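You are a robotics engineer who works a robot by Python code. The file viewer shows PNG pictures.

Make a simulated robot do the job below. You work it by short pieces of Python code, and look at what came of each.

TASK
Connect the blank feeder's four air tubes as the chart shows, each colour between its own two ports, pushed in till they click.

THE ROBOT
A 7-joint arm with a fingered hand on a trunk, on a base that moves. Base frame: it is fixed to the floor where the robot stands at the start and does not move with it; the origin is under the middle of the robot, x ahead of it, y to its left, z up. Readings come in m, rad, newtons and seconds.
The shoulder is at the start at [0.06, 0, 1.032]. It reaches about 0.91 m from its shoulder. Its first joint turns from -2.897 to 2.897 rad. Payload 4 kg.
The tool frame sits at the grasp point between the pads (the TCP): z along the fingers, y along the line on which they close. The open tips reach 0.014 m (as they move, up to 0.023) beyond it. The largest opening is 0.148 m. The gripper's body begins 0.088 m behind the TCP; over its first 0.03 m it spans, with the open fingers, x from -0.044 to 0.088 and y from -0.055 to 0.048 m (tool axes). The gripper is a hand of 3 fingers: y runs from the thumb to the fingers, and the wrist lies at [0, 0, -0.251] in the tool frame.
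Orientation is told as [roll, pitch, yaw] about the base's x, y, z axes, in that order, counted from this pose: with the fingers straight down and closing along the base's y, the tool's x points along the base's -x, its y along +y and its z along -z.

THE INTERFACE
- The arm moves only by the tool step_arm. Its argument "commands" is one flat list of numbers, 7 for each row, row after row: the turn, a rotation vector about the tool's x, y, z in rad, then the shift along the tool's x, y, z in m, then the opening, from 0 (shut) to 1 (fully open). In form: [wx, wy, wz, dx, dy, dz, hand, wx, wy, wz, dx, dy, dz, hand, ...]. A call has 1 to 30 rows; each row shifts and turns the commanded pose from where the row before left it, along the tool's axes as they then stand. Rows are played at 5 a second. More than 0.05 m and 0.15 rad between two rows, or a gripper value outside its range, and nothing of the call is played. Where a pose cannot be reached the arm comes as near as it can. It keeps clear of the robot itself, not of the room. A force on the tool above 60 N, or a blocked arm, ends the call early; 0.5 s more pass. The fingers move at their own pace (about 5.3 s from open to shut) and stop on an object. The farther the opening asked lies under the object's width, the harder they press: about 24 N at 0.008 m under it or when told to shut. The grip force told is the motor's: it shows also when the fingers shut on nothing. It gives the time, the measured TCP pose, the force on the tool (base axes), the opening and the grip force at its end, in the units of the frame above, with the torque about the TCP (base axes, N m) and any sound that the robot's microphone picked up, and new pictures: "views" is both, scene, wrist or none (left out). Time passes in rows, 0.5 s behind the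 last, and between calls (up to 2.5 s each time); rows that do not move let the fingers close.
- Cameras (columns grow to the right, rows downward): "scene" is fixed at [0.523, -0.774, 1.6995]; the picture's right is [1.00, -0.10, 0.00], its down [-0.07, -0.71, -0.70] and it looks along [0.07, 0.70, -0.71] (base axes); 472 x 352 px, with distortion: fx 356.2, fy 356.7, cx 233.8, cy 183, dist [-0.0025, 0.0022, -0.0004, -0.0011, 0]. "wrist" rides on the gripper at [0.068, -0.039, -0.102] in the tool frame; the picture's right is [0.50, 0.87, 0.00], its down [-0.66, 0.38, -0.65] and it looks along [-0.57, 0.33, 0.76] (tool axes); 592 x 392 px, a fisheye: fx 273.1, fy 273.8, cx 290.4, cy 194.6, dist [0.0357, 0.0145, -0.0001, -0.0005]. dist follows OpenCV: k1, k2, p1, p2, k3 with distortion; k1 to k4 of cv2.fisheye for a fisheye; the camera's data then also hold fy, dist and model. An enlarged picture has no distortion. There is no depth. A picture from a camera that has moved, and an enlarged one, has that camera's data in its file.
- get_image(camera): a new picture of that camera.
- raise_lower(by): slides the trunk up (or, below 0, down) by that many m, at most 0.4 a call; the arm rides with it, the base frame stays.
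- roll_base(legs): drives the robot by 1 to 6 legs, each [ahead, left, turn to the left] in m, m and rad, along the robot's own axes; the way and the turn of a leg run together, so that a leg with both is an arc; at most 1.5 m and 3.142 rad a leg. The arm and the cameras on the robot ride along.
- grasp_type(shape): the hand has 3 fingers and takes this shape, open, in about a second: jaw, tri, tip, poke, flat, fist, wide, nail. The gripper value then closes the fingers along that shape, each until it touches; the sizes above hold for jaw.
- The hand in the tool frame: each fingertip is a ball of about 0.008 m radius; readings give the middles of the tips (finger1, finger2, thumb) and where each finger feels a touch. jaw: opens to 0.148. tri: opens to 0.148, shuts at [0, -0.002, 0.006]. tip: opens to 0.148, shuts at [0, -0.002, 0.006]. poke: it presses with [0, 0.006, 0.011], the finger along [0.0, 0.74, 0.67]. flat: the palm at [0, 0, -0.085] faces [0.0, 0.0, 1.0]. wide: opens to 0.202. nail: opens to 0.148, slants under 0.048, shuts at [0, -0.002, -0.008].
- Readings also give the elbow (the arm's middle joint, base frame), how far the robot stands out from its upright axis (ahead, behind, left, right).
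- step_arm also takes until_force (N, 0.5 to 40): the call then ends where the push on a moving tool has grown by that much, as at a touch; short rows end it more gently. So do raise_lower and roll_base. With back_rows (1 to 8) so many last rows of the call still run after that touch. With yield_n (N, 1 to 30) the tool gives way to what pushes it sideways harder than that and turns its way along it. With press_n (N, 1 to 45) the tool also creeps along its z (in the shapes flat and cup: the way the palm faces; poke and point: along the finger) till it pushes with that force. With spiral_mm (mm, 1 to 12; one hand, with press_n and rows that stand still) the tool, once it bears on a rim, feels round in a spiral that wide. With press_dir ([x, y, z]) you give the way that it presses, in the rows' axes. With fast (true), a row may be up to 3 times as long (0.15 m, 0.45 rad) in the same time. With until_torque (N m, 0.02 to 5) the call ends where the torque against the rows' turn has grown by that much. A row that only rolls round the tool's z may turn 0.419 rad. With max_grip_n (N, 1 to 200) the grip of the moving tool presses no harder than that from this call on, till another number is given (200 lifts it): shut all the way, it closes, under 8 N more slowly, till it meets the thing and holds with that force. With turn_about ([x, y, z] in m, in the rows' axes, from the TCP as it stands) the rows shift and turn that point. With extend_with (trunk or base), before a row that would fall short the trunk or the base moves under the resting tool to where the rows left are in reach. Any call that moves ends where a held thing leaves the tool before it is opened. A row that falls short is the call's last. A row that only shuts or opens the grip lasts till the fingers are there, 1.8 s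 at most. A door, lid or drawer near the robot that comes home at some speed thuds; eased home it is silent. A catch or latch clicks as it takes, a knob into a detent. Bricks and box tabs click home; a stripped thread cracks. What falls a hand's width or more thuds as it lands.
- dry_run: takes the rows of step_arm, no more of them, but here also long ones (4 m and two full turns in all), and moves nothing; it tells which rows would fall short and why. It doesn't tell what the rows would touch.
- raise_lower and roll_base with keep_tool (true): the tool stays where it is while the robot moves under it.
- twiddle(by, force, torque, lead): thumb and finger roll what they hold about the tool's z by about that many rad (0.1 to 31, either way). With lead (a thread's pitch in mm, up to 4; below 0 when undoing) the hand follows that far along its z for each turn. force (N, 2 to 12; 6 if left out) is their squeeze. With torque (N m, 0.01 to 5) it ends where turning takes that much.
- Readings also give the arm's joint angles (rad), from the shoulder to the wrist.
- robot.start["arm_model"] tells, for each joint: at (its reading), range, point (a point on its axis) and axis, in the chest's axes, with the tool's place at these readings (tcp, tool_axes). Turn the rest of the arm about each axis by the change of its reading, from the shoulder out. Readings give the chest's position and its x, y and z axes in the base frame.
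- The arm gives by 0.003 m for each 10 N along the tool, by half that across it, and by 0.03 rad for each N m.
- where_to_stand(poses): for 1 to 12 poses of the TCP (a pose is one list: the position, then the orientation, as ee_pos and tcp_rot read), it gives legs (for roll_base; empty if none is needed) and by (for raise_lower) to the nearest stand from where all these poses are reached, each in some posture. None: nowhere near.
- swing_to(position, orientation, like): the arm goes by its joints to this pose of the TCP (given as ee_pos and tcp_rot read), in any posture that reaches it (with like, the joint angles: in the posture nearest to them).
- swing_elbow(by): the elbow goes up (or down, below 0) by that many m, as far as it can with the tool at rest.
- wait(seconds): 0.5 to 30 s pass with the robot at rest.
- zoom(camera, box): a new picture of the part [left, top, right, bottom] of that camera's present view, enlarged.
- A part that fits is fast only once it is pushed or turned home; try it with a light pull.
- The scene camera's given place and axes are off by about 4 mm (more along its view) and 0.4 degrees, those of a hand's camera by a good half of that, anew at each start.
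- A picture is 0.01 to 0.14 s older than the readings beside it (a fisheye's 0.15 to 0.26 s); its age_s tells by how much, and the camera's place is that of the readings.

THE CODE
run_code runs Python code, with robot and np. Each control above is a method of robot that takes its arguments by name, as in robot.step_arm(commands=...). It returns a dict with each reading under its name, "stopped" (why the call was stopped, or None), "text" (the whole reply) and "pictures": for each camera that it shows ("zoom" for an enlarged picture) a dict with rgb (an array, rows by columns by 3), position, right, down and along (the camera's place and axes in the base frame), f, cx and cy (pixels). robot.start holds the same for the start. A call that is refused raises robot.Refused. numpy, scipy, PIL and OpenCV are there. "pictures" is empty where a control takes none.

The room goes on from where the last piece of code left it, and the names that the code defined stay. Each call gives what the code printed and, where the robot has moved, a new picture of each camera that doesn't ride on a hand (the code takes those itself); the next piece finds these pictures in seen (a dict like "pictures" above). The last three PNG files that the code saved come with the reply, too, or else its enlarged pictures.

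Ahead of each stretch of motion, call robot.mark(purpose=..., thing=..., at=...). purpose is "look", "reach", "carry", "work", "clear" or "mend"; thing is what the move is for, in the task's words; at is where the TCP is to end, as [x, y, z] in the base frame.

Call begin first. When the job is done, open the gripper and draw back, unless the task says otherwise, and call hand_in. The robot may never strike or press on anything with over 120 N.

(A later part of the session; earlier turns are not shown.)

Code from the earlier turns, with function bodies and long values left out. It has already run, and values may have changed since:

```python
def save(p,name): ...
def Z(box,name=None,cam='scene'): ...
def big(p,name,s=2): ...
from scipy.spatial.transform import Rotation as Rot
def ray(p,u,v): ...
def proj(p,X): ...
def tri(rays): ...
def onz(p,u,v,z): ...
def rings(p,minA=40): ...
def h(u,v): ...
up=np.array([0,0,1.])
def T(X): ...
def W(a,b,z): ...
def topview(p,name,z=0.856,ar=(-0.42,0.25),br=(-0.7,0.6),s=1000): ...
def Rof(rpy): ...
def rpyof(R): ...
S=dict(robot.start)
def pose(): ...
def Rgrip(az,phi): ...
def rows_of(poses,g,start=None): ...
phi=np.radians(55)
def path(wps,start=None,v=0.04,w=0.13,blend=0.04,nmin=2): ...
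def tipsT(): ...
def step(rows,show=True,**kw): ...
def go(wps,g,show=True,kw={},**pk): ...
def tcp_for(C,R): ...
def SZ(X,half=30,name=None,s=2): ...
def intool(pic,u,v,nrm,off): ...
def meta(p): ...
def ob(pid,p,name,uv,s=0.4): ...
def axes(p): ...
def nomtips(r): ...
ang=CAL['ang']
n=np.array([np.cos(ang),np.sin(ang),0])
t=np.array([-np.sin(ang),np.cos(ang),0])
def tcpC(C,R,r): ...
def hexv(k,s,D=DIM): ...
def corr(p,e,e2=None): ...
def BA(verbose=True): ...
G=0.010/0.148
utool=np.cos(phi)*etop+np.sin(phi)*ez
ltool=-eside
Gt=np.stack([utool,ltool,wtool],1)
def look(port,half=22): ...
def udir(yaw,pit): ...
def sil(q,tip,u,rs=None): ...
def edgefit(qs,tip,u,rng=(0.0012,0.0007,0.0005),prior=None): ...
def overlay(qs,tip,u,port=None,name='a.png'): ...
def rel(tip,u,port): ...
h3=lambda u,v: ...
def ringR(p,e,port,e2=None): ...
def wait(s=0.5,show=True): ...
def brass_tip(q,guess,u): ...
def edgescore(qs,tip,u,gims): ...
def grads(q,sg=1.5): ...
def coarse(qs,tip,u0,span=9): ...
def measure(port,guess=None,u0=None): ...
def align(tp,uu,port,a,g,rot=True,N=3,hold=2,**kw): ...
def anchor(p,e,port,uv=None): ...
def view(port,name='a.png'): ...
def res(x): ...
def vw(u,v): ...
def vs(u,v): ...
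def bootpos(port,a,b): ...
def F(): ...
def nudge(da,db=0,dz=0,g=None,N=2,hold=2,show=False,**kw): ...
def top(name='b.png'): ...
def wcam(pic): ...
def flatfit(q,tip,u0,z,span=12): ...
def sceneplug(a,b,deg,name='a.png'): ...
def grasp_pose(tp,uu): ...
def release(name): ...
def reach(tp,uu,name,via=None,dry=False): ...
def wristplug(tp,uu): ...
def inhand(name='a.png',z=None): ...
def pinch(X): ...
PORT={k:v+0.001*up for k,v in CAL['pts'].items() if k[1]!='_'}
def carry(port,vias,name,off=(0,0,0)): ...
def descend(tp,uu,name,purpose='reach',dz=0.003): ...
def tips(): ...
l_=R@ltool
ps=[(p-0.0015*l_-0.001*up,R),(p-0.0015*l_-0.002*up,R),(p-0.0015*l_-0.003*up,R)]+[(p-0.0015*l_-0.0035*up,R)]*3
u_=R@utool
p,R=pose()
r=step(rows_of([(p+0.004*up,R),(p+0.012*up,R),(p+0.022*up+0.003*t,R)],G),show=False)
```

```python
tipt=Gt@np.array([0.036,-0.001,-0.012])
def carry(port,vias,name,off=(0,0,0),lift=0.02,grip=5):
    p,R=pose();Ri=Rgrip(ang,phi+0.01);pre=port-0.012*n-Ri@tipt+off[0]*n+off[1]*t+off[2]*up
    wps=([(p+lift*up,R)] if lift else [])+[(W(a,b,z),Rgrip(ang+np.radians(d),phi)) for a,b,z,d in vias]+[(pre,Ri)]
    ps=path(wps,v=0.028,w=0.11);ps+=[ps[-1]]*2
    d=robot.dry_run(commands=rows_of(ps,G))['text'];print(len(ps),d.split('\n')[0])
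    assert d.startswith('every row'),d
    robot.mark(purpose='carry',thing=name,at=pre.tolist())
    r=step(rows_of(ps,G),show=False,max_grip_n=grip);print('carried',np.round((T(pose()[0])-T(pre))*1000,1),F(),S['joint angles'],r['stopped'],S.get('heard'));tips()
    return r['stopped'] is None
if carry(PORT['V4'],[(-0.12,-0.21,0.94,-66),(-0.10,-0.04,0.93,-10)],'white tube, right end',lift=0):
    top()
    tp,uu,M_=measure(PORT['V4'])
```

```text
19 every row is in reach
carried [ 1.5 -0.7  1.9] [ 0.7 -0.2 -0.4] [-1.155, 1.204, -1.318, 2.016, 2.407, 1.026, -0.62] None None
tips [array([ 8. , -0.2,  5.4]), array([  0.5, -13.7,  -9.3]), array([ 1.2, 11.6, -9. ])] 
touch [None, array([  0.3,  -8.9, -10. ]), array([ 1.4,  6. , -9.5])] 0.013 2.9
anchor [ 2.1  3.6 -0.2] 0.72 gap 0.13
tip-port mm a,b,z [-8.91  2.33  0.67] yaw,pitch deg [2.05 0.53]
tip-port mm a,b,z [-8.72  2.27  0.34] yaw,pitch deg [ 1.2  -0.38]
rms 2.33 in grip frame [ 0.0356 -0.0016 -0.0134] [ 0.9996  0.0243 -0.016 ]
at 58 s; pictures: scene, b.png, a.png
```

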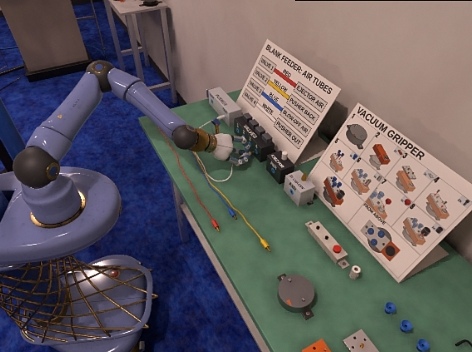

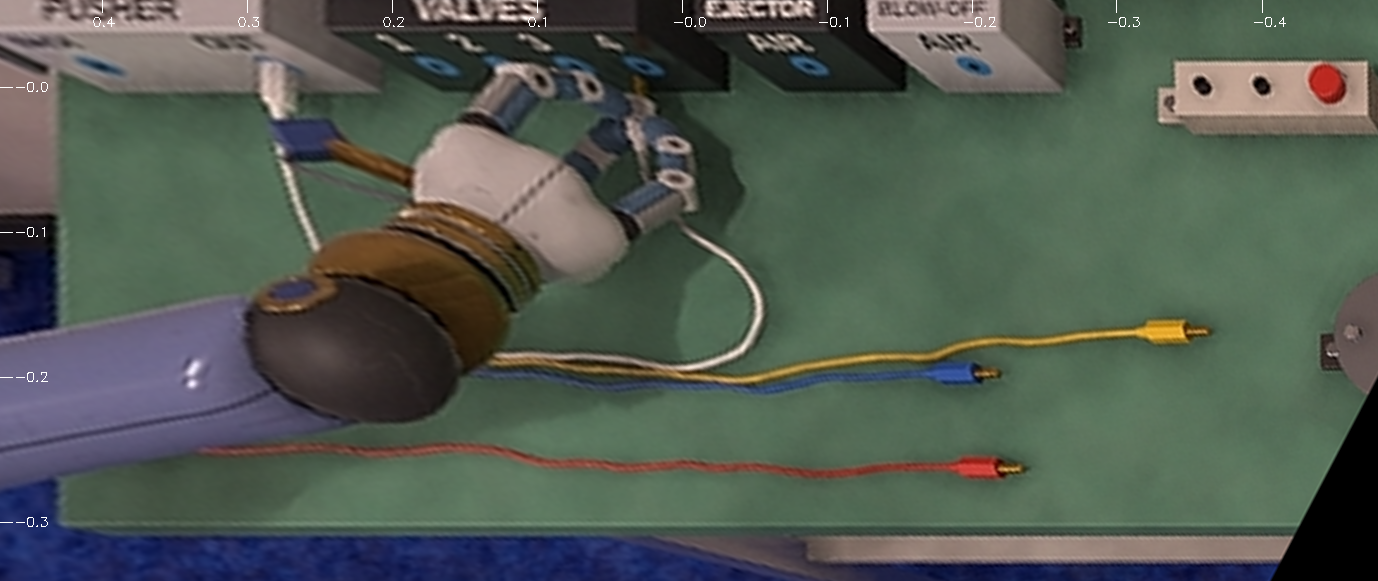

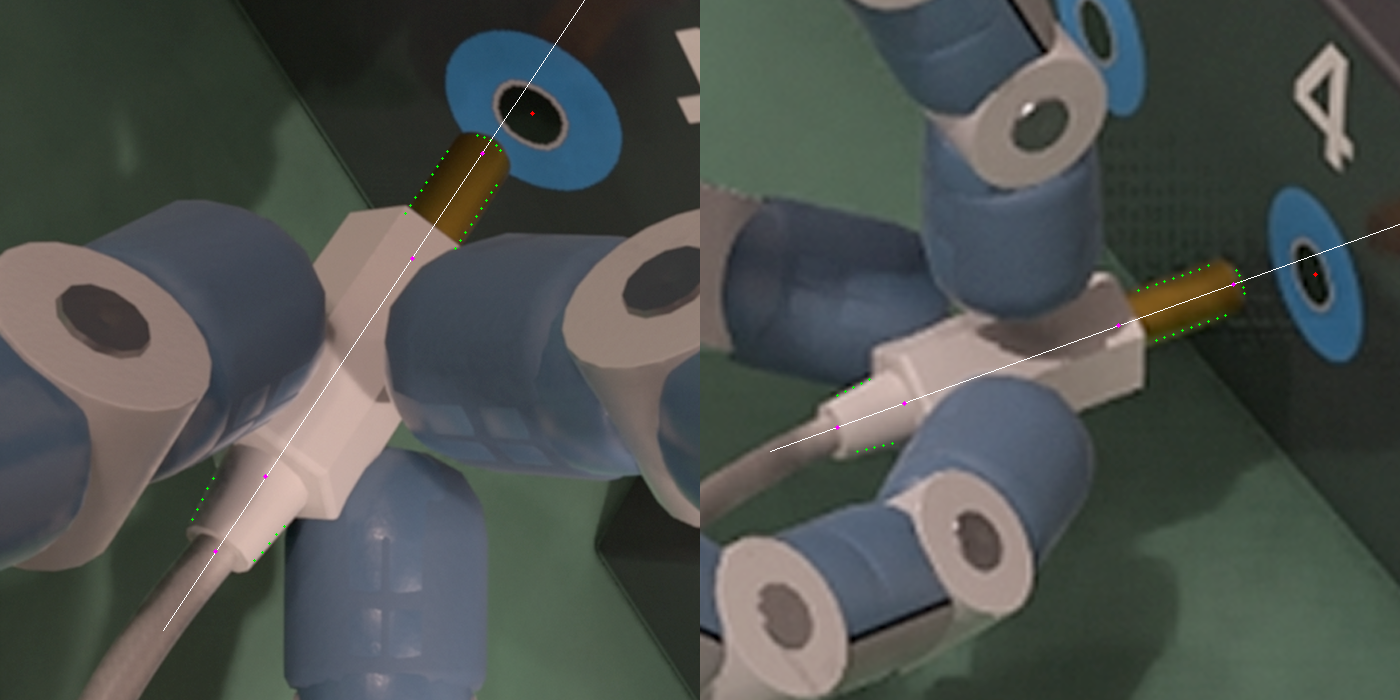

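```python
def start_in(tp,uu,port,name,depth=0.005,g=None):
    g=G if g is None else g
    p,R=pose();ax=np.cross(uu,n);Q=Rot.from_rotvec(ax).as_matrix();a0=(tp-port)@n;lat=(tp-port)-a0*n;ps=[]
    for f,a in [(0.6,a0+0.25*(-0.003-a0)),(1,a0+0.6*(-0.003-a0)),(1,-0.003),(1,-0.0005),(1,0.5*depth),(1,depth),(1,depth),(1,depth)]:
        Q=Rot.from_rotvec(ax*f).as_matrix();ps.append((port+a*n+(1-f)*lat+Q@(p-tp),Q@R))
    robot.mark(purpose='work',thing=name,at=(ps[-1][0]+(0.014-depth)*n).tolist())
    r=step(rows_of(ps,g),show=False);print('in',np.round((T(pose()[0])-T(ps[-1][0]))*1000,1),F(),r['stopped']);tips()
port=PORT['V4']
start_in(tp,uu,port,'white tube into VALVE 4')
wv,sv=view(port)
```

```text
in [-1.5  1.  -0.9] [-2.1 -0.2  0.1] None
tips [array([ 8. , -0.2,  5.4]), array([  0.5, -13.7,  -9.3]), array([ 1.2, 11.6, -9. ])] 
touch [None, array([  0.4,  -6.6, -12. ]), array([ -0.5,   5.6, -10.3])] 0.013 3.1
at 60 s; pictures: scene, a.png
```

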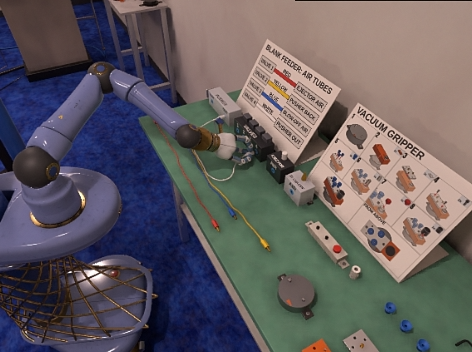

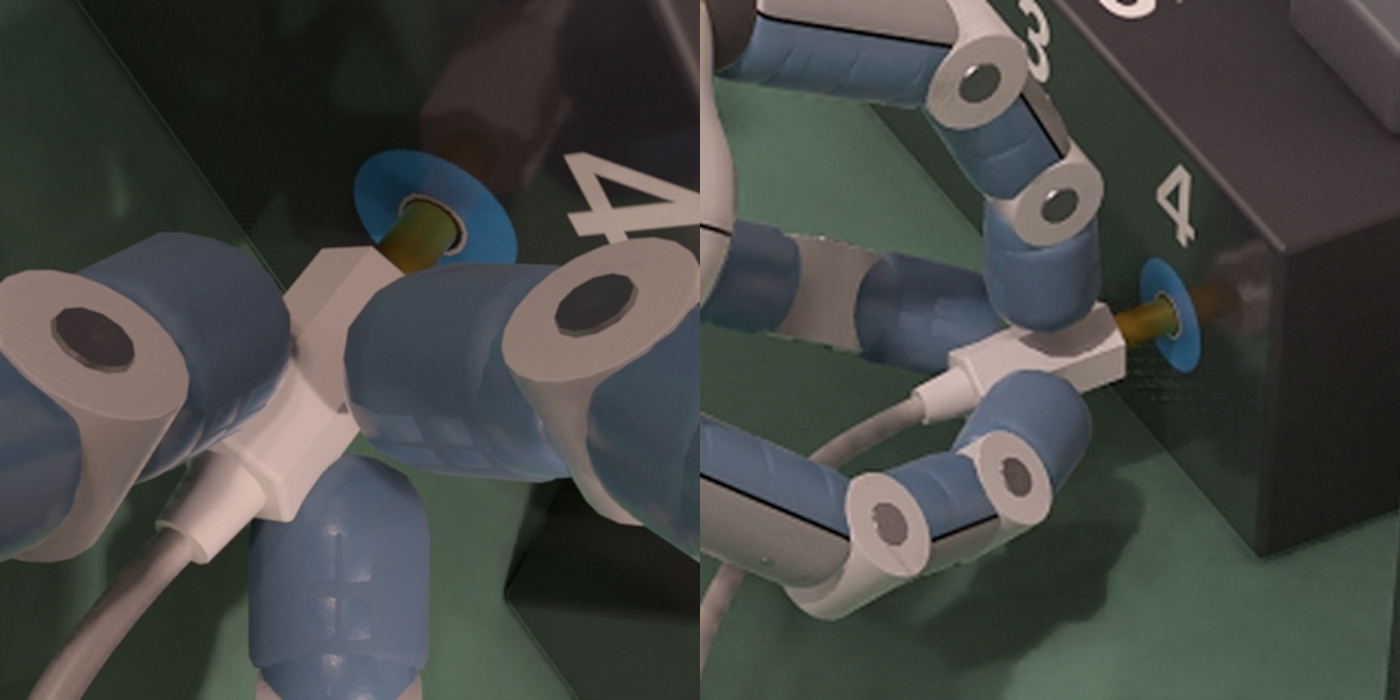

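```python
Xb=bootpos(port,(180,541),(918,406))
G2=0.005/0.148
nudge(1,0,0,g=G2,max_grip_n=8);tips()
wv,sv=view(port)
```

```text
boot-port [-44.9948   2.0808  -2.6259] gap 0.7591908129147965
T [-35.1   0.6 890.7] F [-2.3 -0.5  0.2] grip 0.0129 8.1 []
tips [array([ 5.1, -0.2,  3.1]), array([  0.8, -13.3,  -7.8]), array([ 0.8, 10.8, -8.2])] 
touch [array([ 9.2, -0.7, -4.3]), array([ 1.4, -7.2, -9.4]), array([ 0.7,  5.6, -9.3])] 0.0129 8.1
at 61 s; pictures: scene, a.png
```

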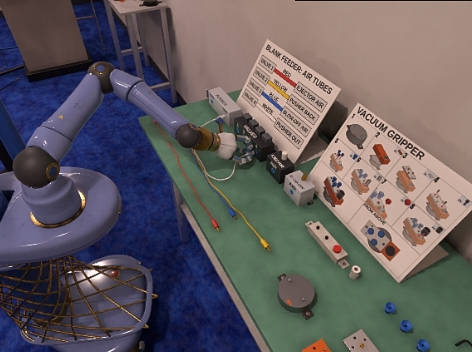

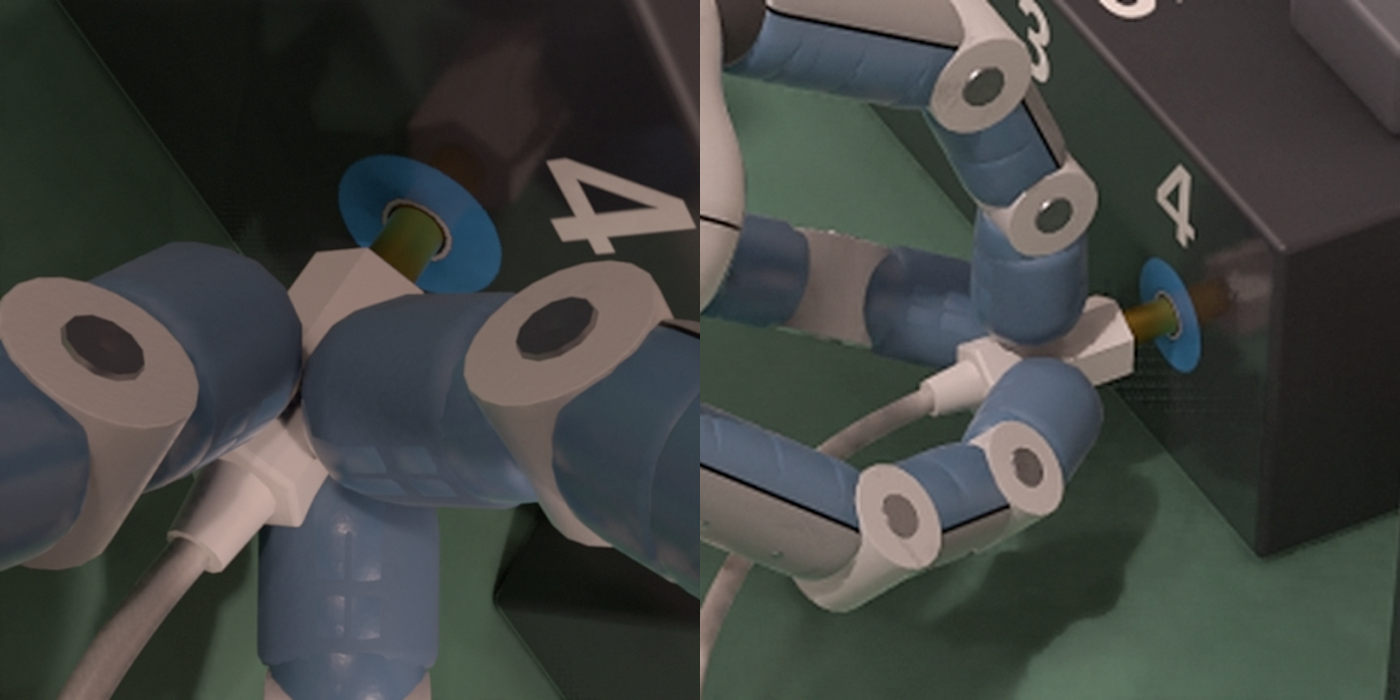

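```python
Xb=bootpos(port,(194,552),(926,399))
nudge(6,-0.5,0,g=G2,N=3);tips()
wv,sv=view(port)
```

```text
boot-port [-44.4072   0.6354  -0.2421] gap 0.7476340354765844
T [-28.6   1.  891.2] F [-6.1 -0.3  0.9] grip 0.0135 8.1 []
tips [array([ 2.9, -0.2,  2.4]), array([  1. , -13.5,  -7.5]), array([ 0.8, 10.8, -8.2])] 
touch [array([ 8.6, -0.7, -4.3]), array([ 0.5, -7.5, -8.7]), array([ 1.7,  5.2, -8.7])] 0.0135 8.1
at 62 s; pictures: scene, a.png
```

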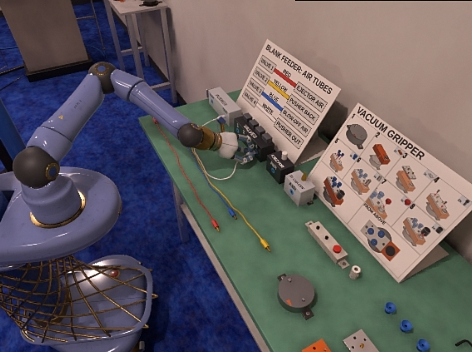

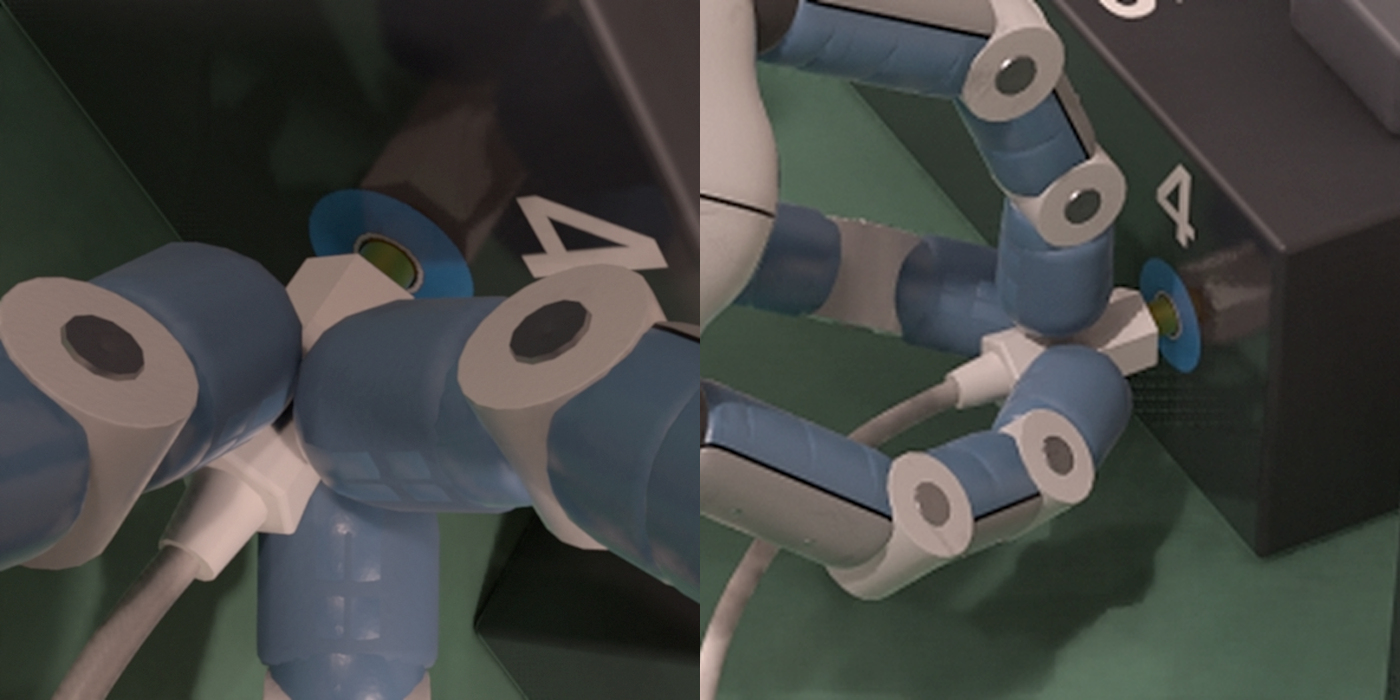

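```python
nudge(8.5,0,-0.7,g=G2,N=3,max_grip_n=12);tips()
wv,sv=view(port)
```

```text
T [-22.2   1.3 890.7] F [-8.9  0.2  5.3] grip 0.0123 11.8 []
tips [array([ 1.6, -1.3,  1.6]), array([  2. , -12.8,  -5.8]), array([ 1.1,  8.4, -5.9])] 
touch [None, array([  4. ,  -7.8, -10.5]), array([ 0.2,  5.9, -7.9])] 0.0123 11.8
at 63 s; pictures: scene, a.png
```

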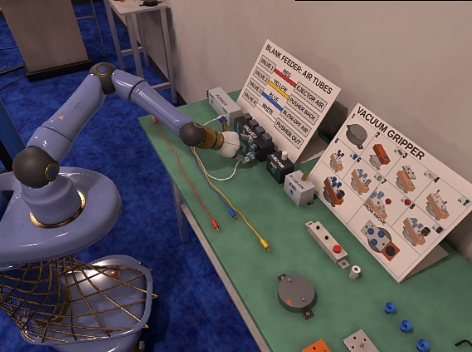

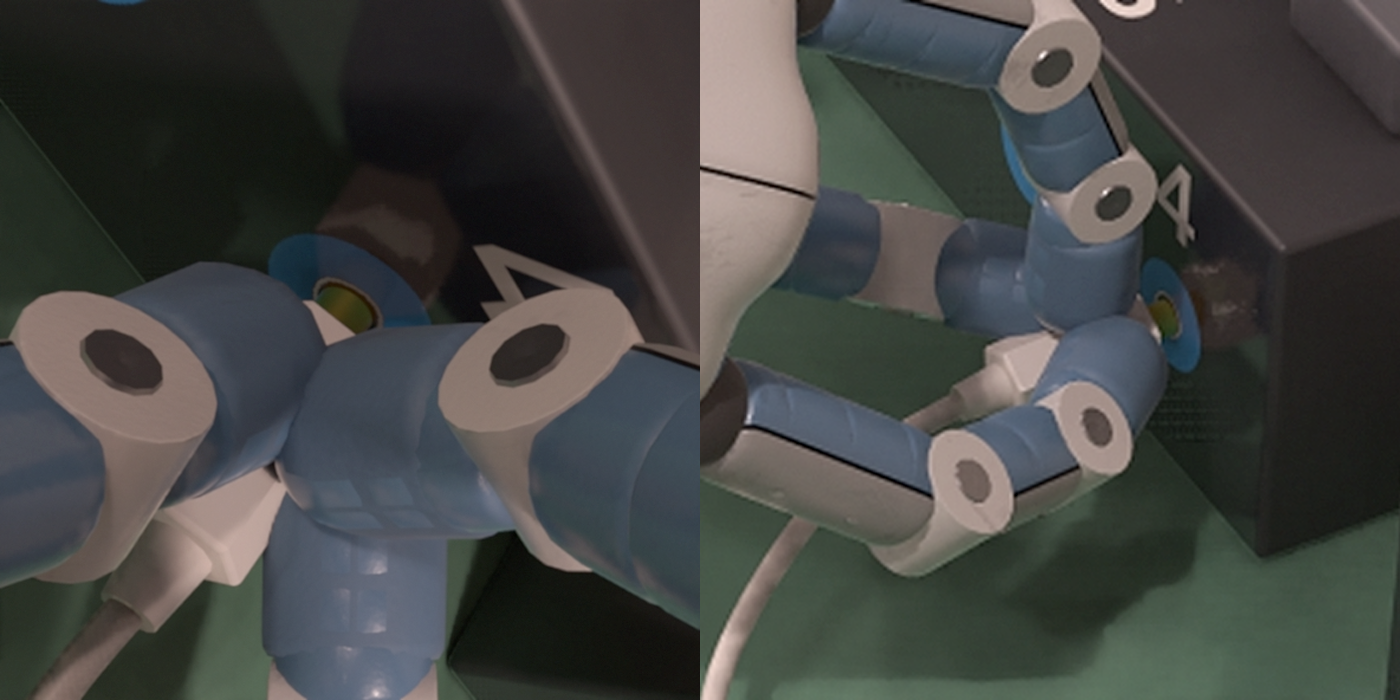

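```python
def regrip(da,dz,db=0,grip=14):
    p,R=pose();d=(da*n+db*t)/1000;z=dz*up/1000
    ps=[(p,R),(p+0.7*d+0.3*z,R),(p+d+z,R),(p+d+z,R),(p+d+z,R),(p+d+z,R),(p+d+z,R),(p+d+z,R)]
    gs=np.array([0.018,0.022,0.022,0.022,0.022,0.008,0.008,0.008])/0.148
    r=step(rows_of(ps,gs),show=False,max_grip_n=grip);print('regrip',np.round(T(pose()[0])*1000,1),F(),r['stopped'],S['t']);tips()
G3=0.008/0.148
robot.mark(purpose='mend',thing='white tube into VALVE 4',at=W(-0.0275,0.001,0.8855).tolist())
regrip(-8,-5.5)
wv,sv=view(port)
```

```text
regrip [-25.4   0.6 883.3] [ 0.1 -0.2  0.6] None 66.9
tips [array([12.8, -0.2,  9. ]), array([ -0.3, -11.8,  -7.9]), array([ 0.9,  9.9, -8. ])] 
touch [array([11.8,  0.1,  2.8]), array([-0.4, -7.2, -6.1]), array([ 0.9,  5.2, -6.2])] 0.0131 14.2
at 67 s; pictures: scene, a.png
```

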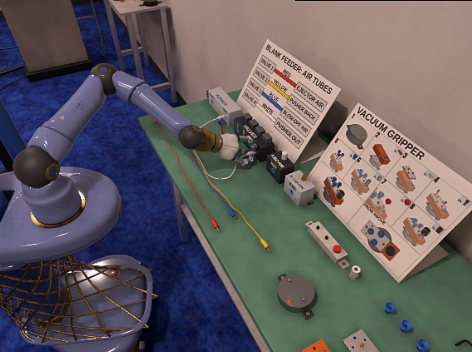

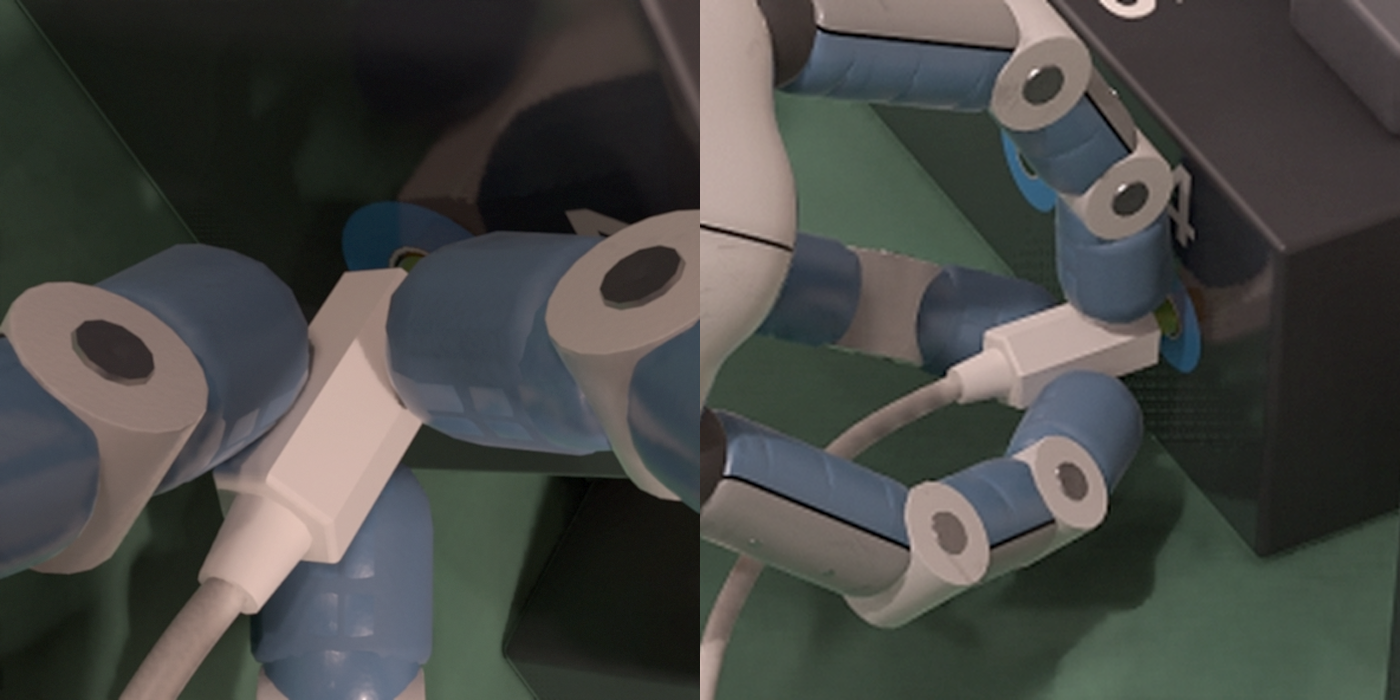

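```python
robot.mark(purpose='work',thing='white tube into VALVE 4',at=W(-0.02,0.001,0.884).tolist())
nudge(8,0,0.7,g=G3,N=4);tips()
wv,sv=view(port)
```

```text
T [-22.2   0.6 885. ] F [-10.    1.    2.1] grip 0.0131 14.2 []
tips [array([10.9,  0. ,  8.3]), array([  0.5, -11. ,  -9.1]), array([ 0.9,  9.9, -8. ])] 
touch [array([10.7,  0.2,  3.5]), array([ 0. , -7.4, -7.1]), array([ 1.3,  6.6, -6.1])] 0.0131 14.2
at 68 s; pictures: scene, a.png
```

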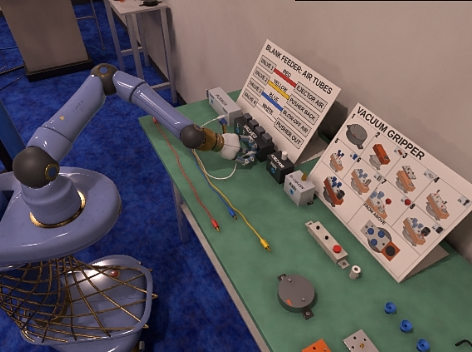

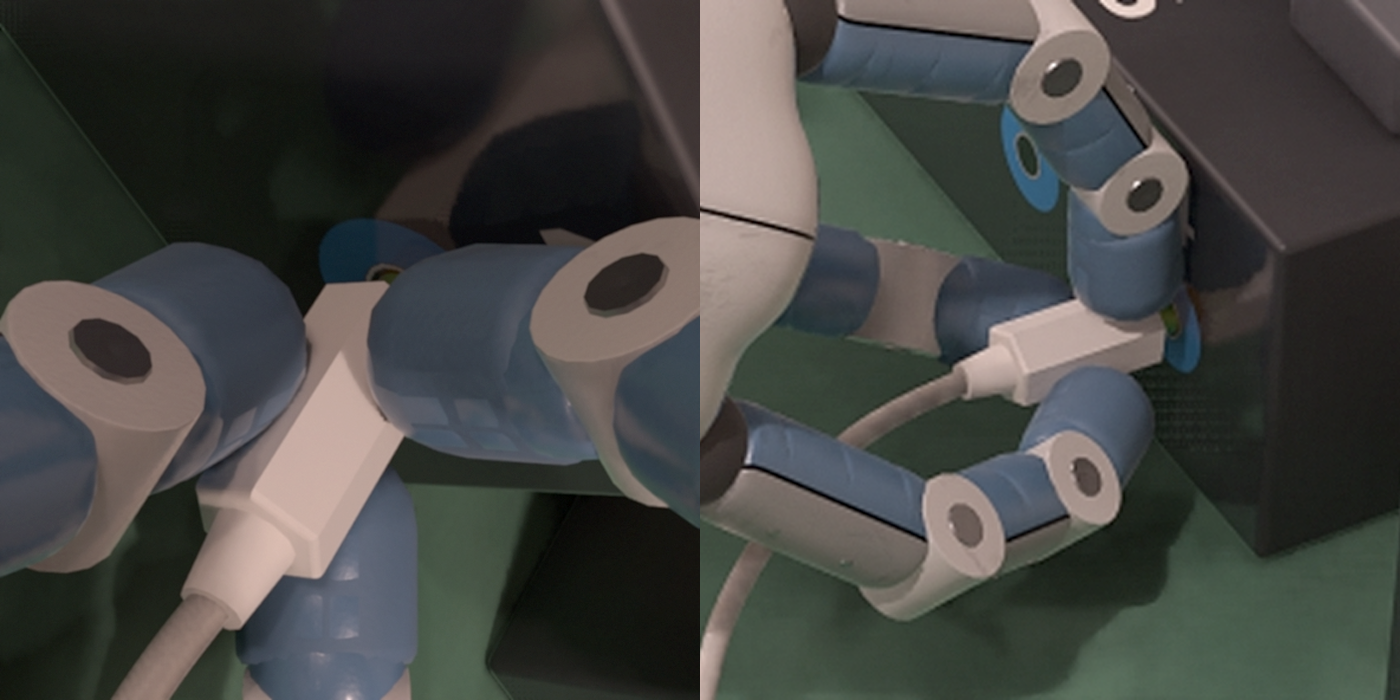

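```python
nudge(4.5,0,0,g=G3,N=2);tips()
wv,sv=view(port)
```

```text
T [-19.5   0.9 885.5] F [-14.7   0.5   1.7] grip 0.0142 13.9 []
tips [array([9. , 0.2, 7.6]), array([ -1. , -10.4,  -9.8]), array([ 0.8, 11.1, -7.8])] 
touch [array([8. , 0.5, 1.9]), array([-0.6, -6.3, -7.1]), array([ 0.4,  6.6, -6.9])] 0.0142 13.9
at 69 s; pictures: scene, a.png
```

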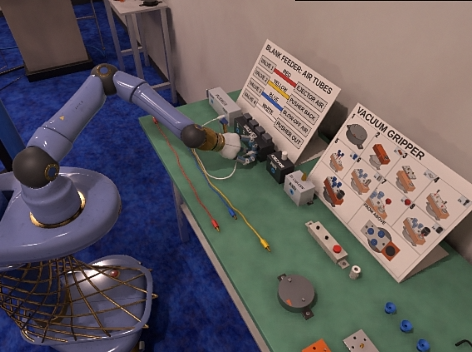

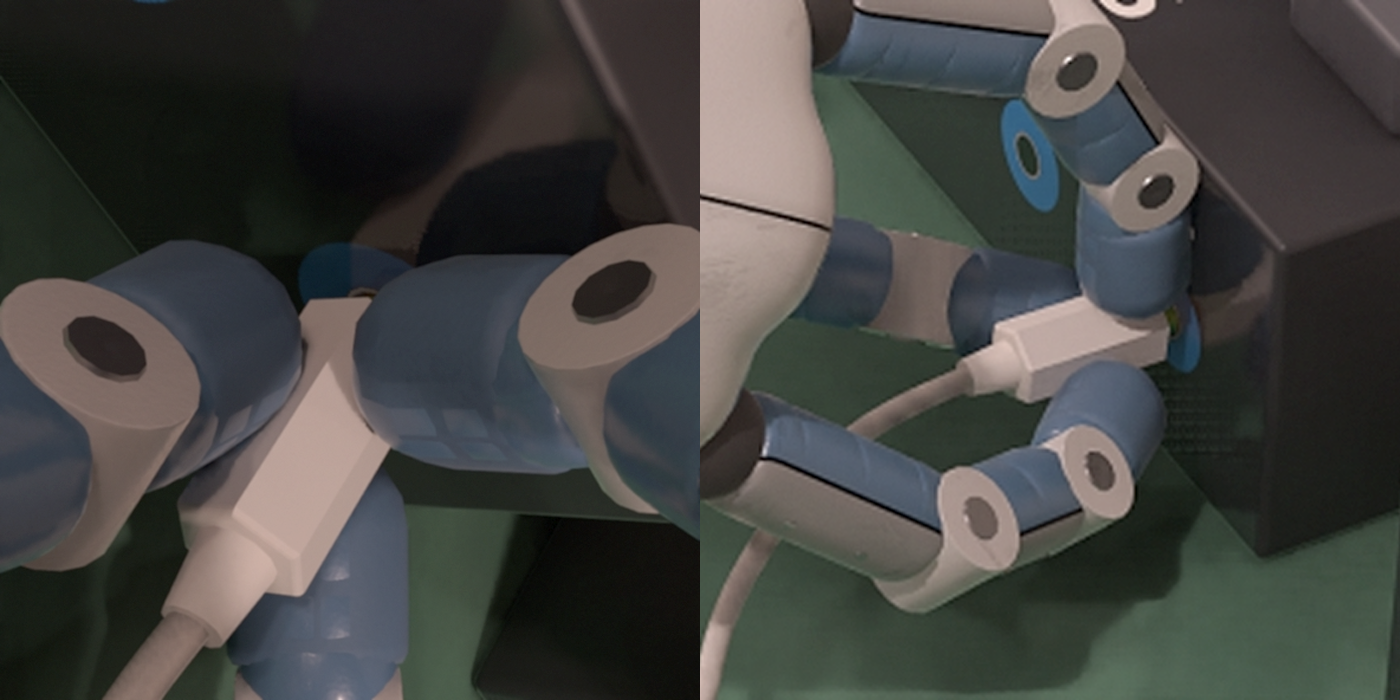

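```python
robot.mark(purpose='mend',thing='white tube into VALVE 4',at=W(-0.028,0.001,0.8845).tolist())
p,R=pose()
seq_=[(-3.5,0.008),(-7,0.008),(-7.5,0.019),(-11,0.022),(-15,0.022),(-15,0.022),(-15,0.003),(-15,0.003),(-15,0.003)]
r=step(rows_of([(p+a*n/1000+0.0005*up,R) for a,g in seq_],[g/0.148 for a,g in seq_]),show=False,max_grip_n=24)
print(np.round(T(pose()[0])*1000,1),F());tips()
wv,sv=view(port)
```

```text
[-27.4   0.7 884.7] [ 0.5 -0.1  1.2]
tips [array([12.5, -0.2,  9.1]), array([  0.5, -12.2,  -8.4]), array([ 1.3,  9.8, -7.4])] 
touch [array([18.2, -1.7,  2.5]), array([ 1.1, -7.1, -6.5]), array([ 0.9,  5.3, -6. ])] 0.0125 24.0
at 72 s; pictures: scene, a.png
```

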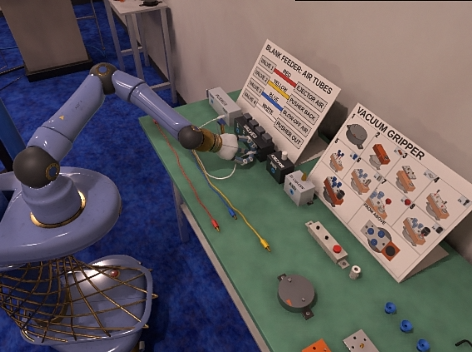

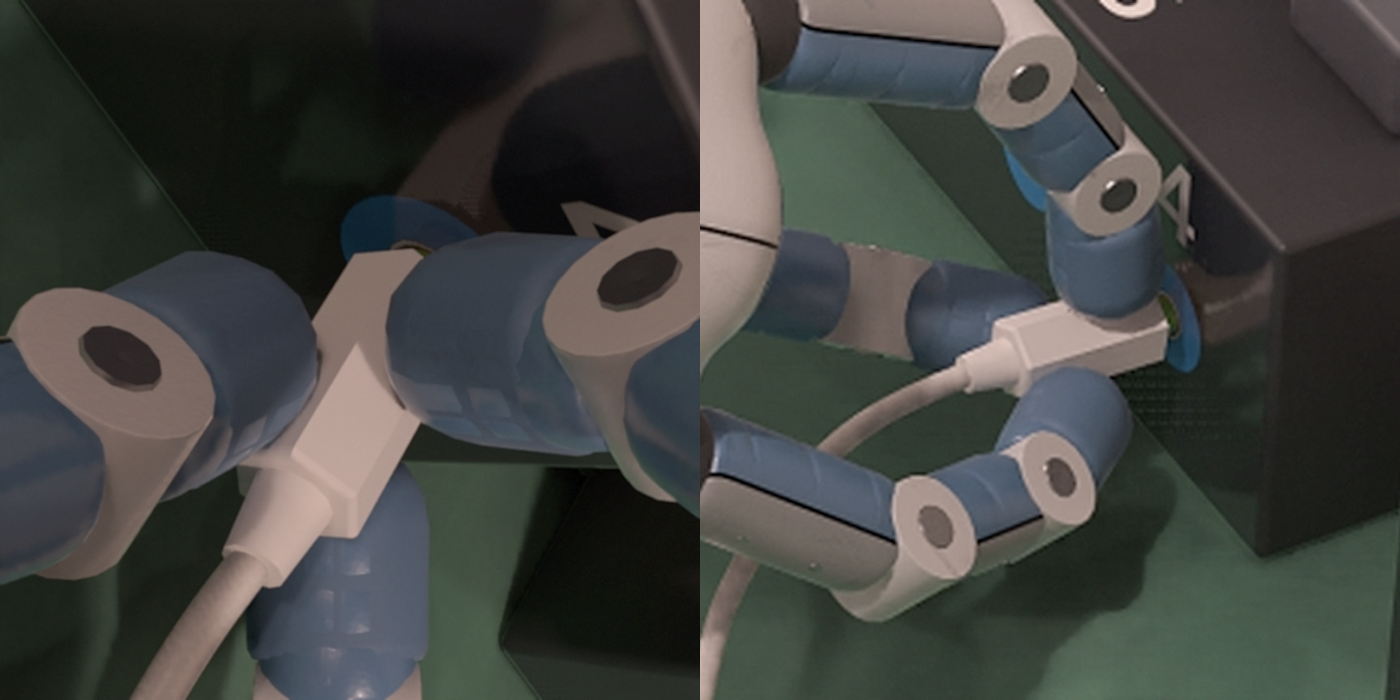

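```python
G4=0.003/0.148
robot.mark(purpose='work',thing='white tube into VALVE 4',at=W(-0.022,0.001,0.885).tolist())
nudge(13,0,0.5,g=G4,N=4,hold=1);tips()
wv,sv=view(port)
```

```text
T [-24.8   0.  886.4] F [-20.3   0.9   2.8] grip 0.0136 24.0 []
tips [array([10.1, -1. ,  7.7]), array([ -0.8, -10.7, -10.7]), array([ 2., 11., -8.])] 
touch [array([15.3, -0.5,  0.2]), array([-0.6, -5.9, -7.4]), array([ 0.8,  6.7, -7. ])] 0.0136 24.0
at 73 s; pictures: scene, a.png
```

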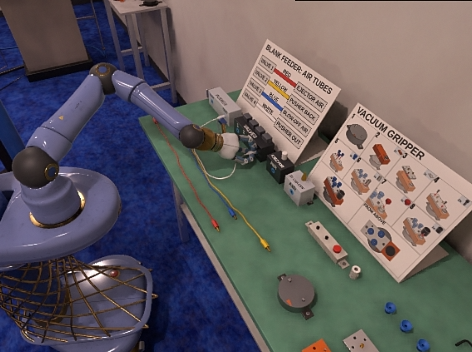

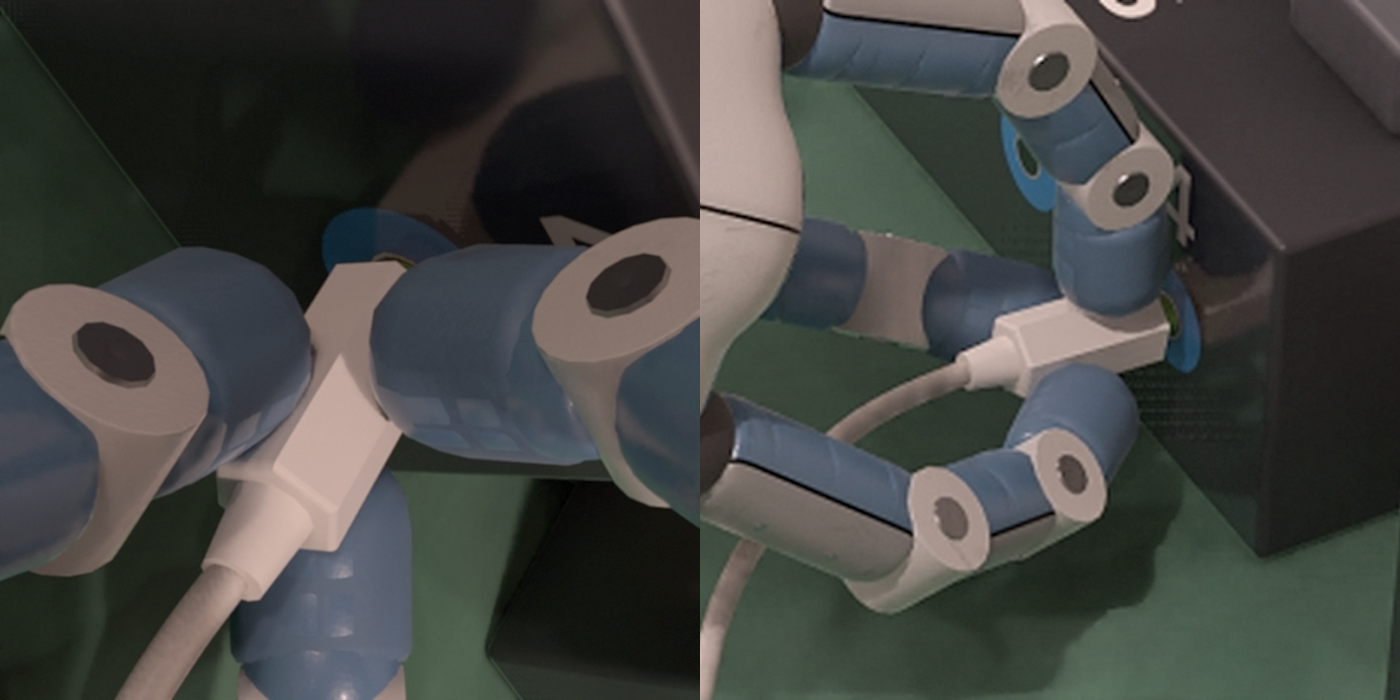

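```python
try: Xb=bootpos(port,(229,582),(963,373))
except Exception as e: print(e)
print(S['moment'])
nudge(0,0,-2.0,g=G4,N=2,hold=2);tips();print(S['moment'])
wv,sv=view(port)
```

```text
'NoneType' object is not subscriptable
[0.07, -0.15, 0.06]
T [-24.4  -0.  886.5] F [-19.9   2.    5.3] grip 0.0137 24.0 []
tips [array([9.1, 0.6, 6.7]), array([ -0.8, -10.7, -10.7]), array([ 2., 11., -8.])] 
touch [array([15.2, -1.1, -0. ]), array([-1. , -5.7, -8.5]), array([ 1.1,  5.9, -5.9])] 0.0137 24.0
[0.07, -0.2, 0.05]
at 74 s; pictures: scene, a.png
```

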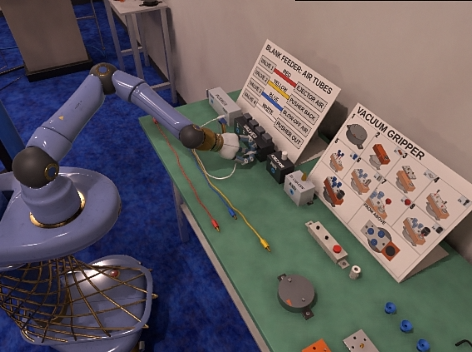

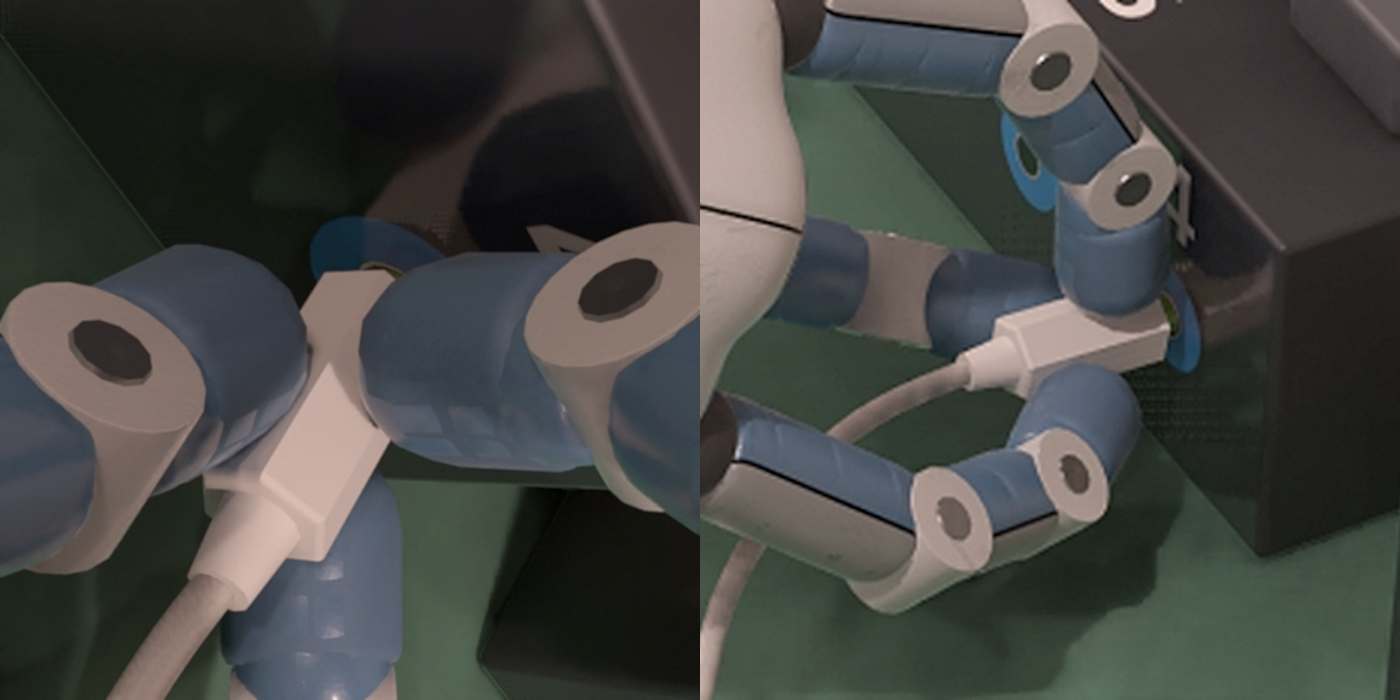

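```python
def couple():
    f=np.array(S.get('mean force',S['wrist_force']));m=np.array(S['moment']);p,R=pose()
    r_=port+0.003*n-0.003*t*0-p;r_=r_-(r_@t)*t;c=m-np.cross(r_,f);return np.round([c@n,c@t,c[2]],2)
def lean(deg,g,da=0,dz=0,N=3,hold=1,**kw):
    p,R=pose();c=p+R@Gt@np.array([0.0005,0,-0.0075]);ps=[]
    for i in range(N+hold):
        f=min(1,(i+1)/N);Q=Rot.from_rotvec(-t*np.radians(deg)*f).as_matrix();ps.append((c+f*(da*n+dz*up)/1000+Q@(p-c),Q@R))
    r=step(rows_of(ps,g),show=False,**kw);R=pose()[1]
    print('lean',round(np.degrees(np.arccos(-R[2,2])),1),'T',np.round(T(pose()[0])*1000,1),'F',F(),'couple',couple(),S.get('heard'),r['stopped'],S['joint angles']);tips()
print(couple())
lean(7,G4)
if not S.get('heard'): lean(6,G4)
wv,sv=view(port)
```

```text
[-0.03 -0.23 -0.  ]
lean 63.1 T [-19.4  -0.1 885.1] F [-11.1   1.2   2.3] couple [-0.02 -0.08 -0.04] snap None [-1.126, 1.283, -1.255, 1.969, 2.655, 1.021, -0.712]
tips [array([10.2, -0.3,  7.4]), array([ -0.8, -10.7, -10.7]), array([ 0.2, 10.3, -7.7])] 
touch [array([12.9, -1. ,  1.8]), array([-0.6, -7.5, -7.3]), array([ 0.5,  6.3, -5.8])] 0.0141 23.6
at 76 s; pictures: scene, a.png
```

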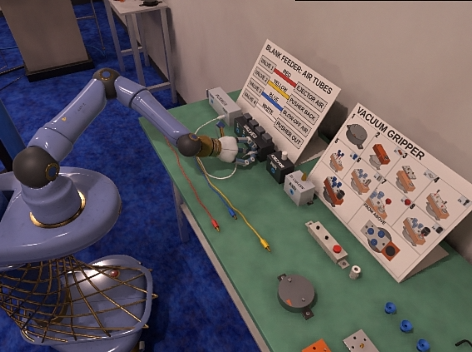

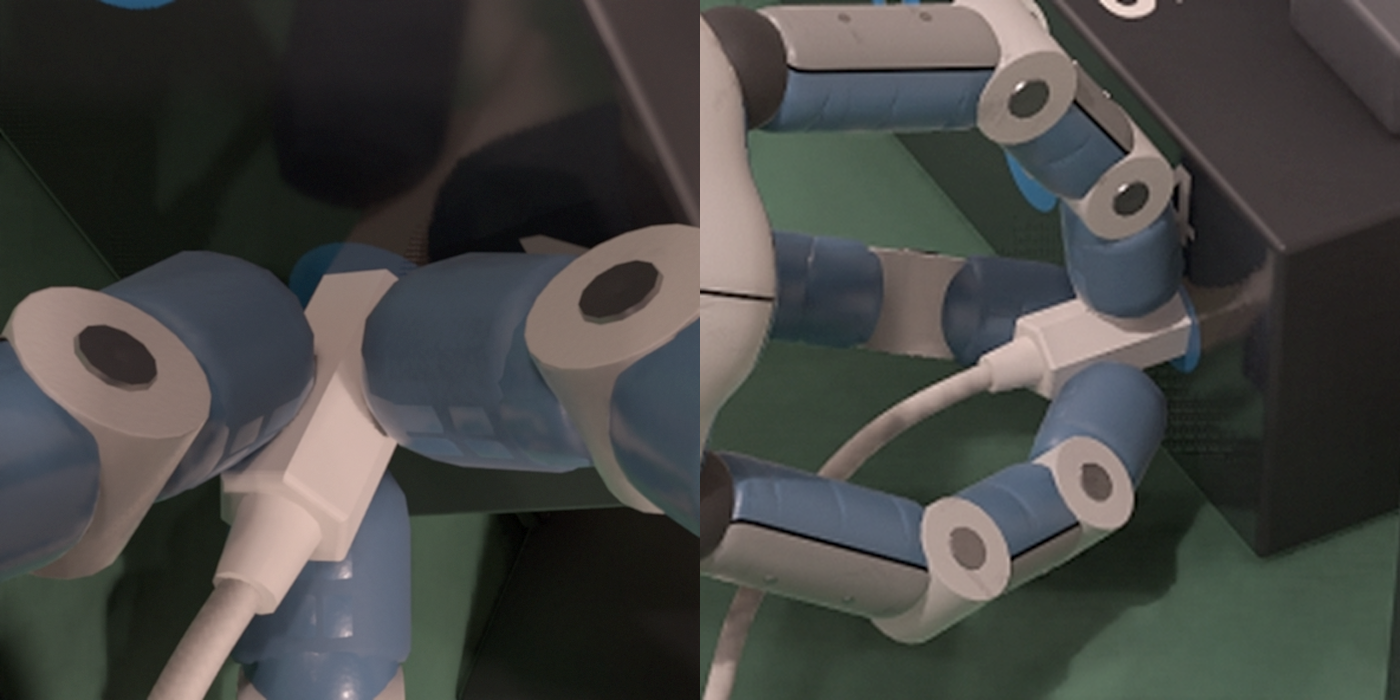

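```python
def pull(name,g):
    robot.mark(purpose='work',thing=name+': light pull',at=pose()[0].tolist())
    f=F();nudge(-(4.5-f[0])/2.0,0,0,g=g,N=3);return F()[0]>2
ok=pull('white tube in VALVE 4',G4)
wv,sv=view(port)
if ok: release('white tube, right end')
top()
```

```text
T [-21.7   1.2 884.3] F [ 5.8 -0.9  3.7] grip 0.0132 23.7 []
released [-0.5  0.   0.2] 0.0256 None None
at 80 s; pictures: scene, a.png, b.png
```

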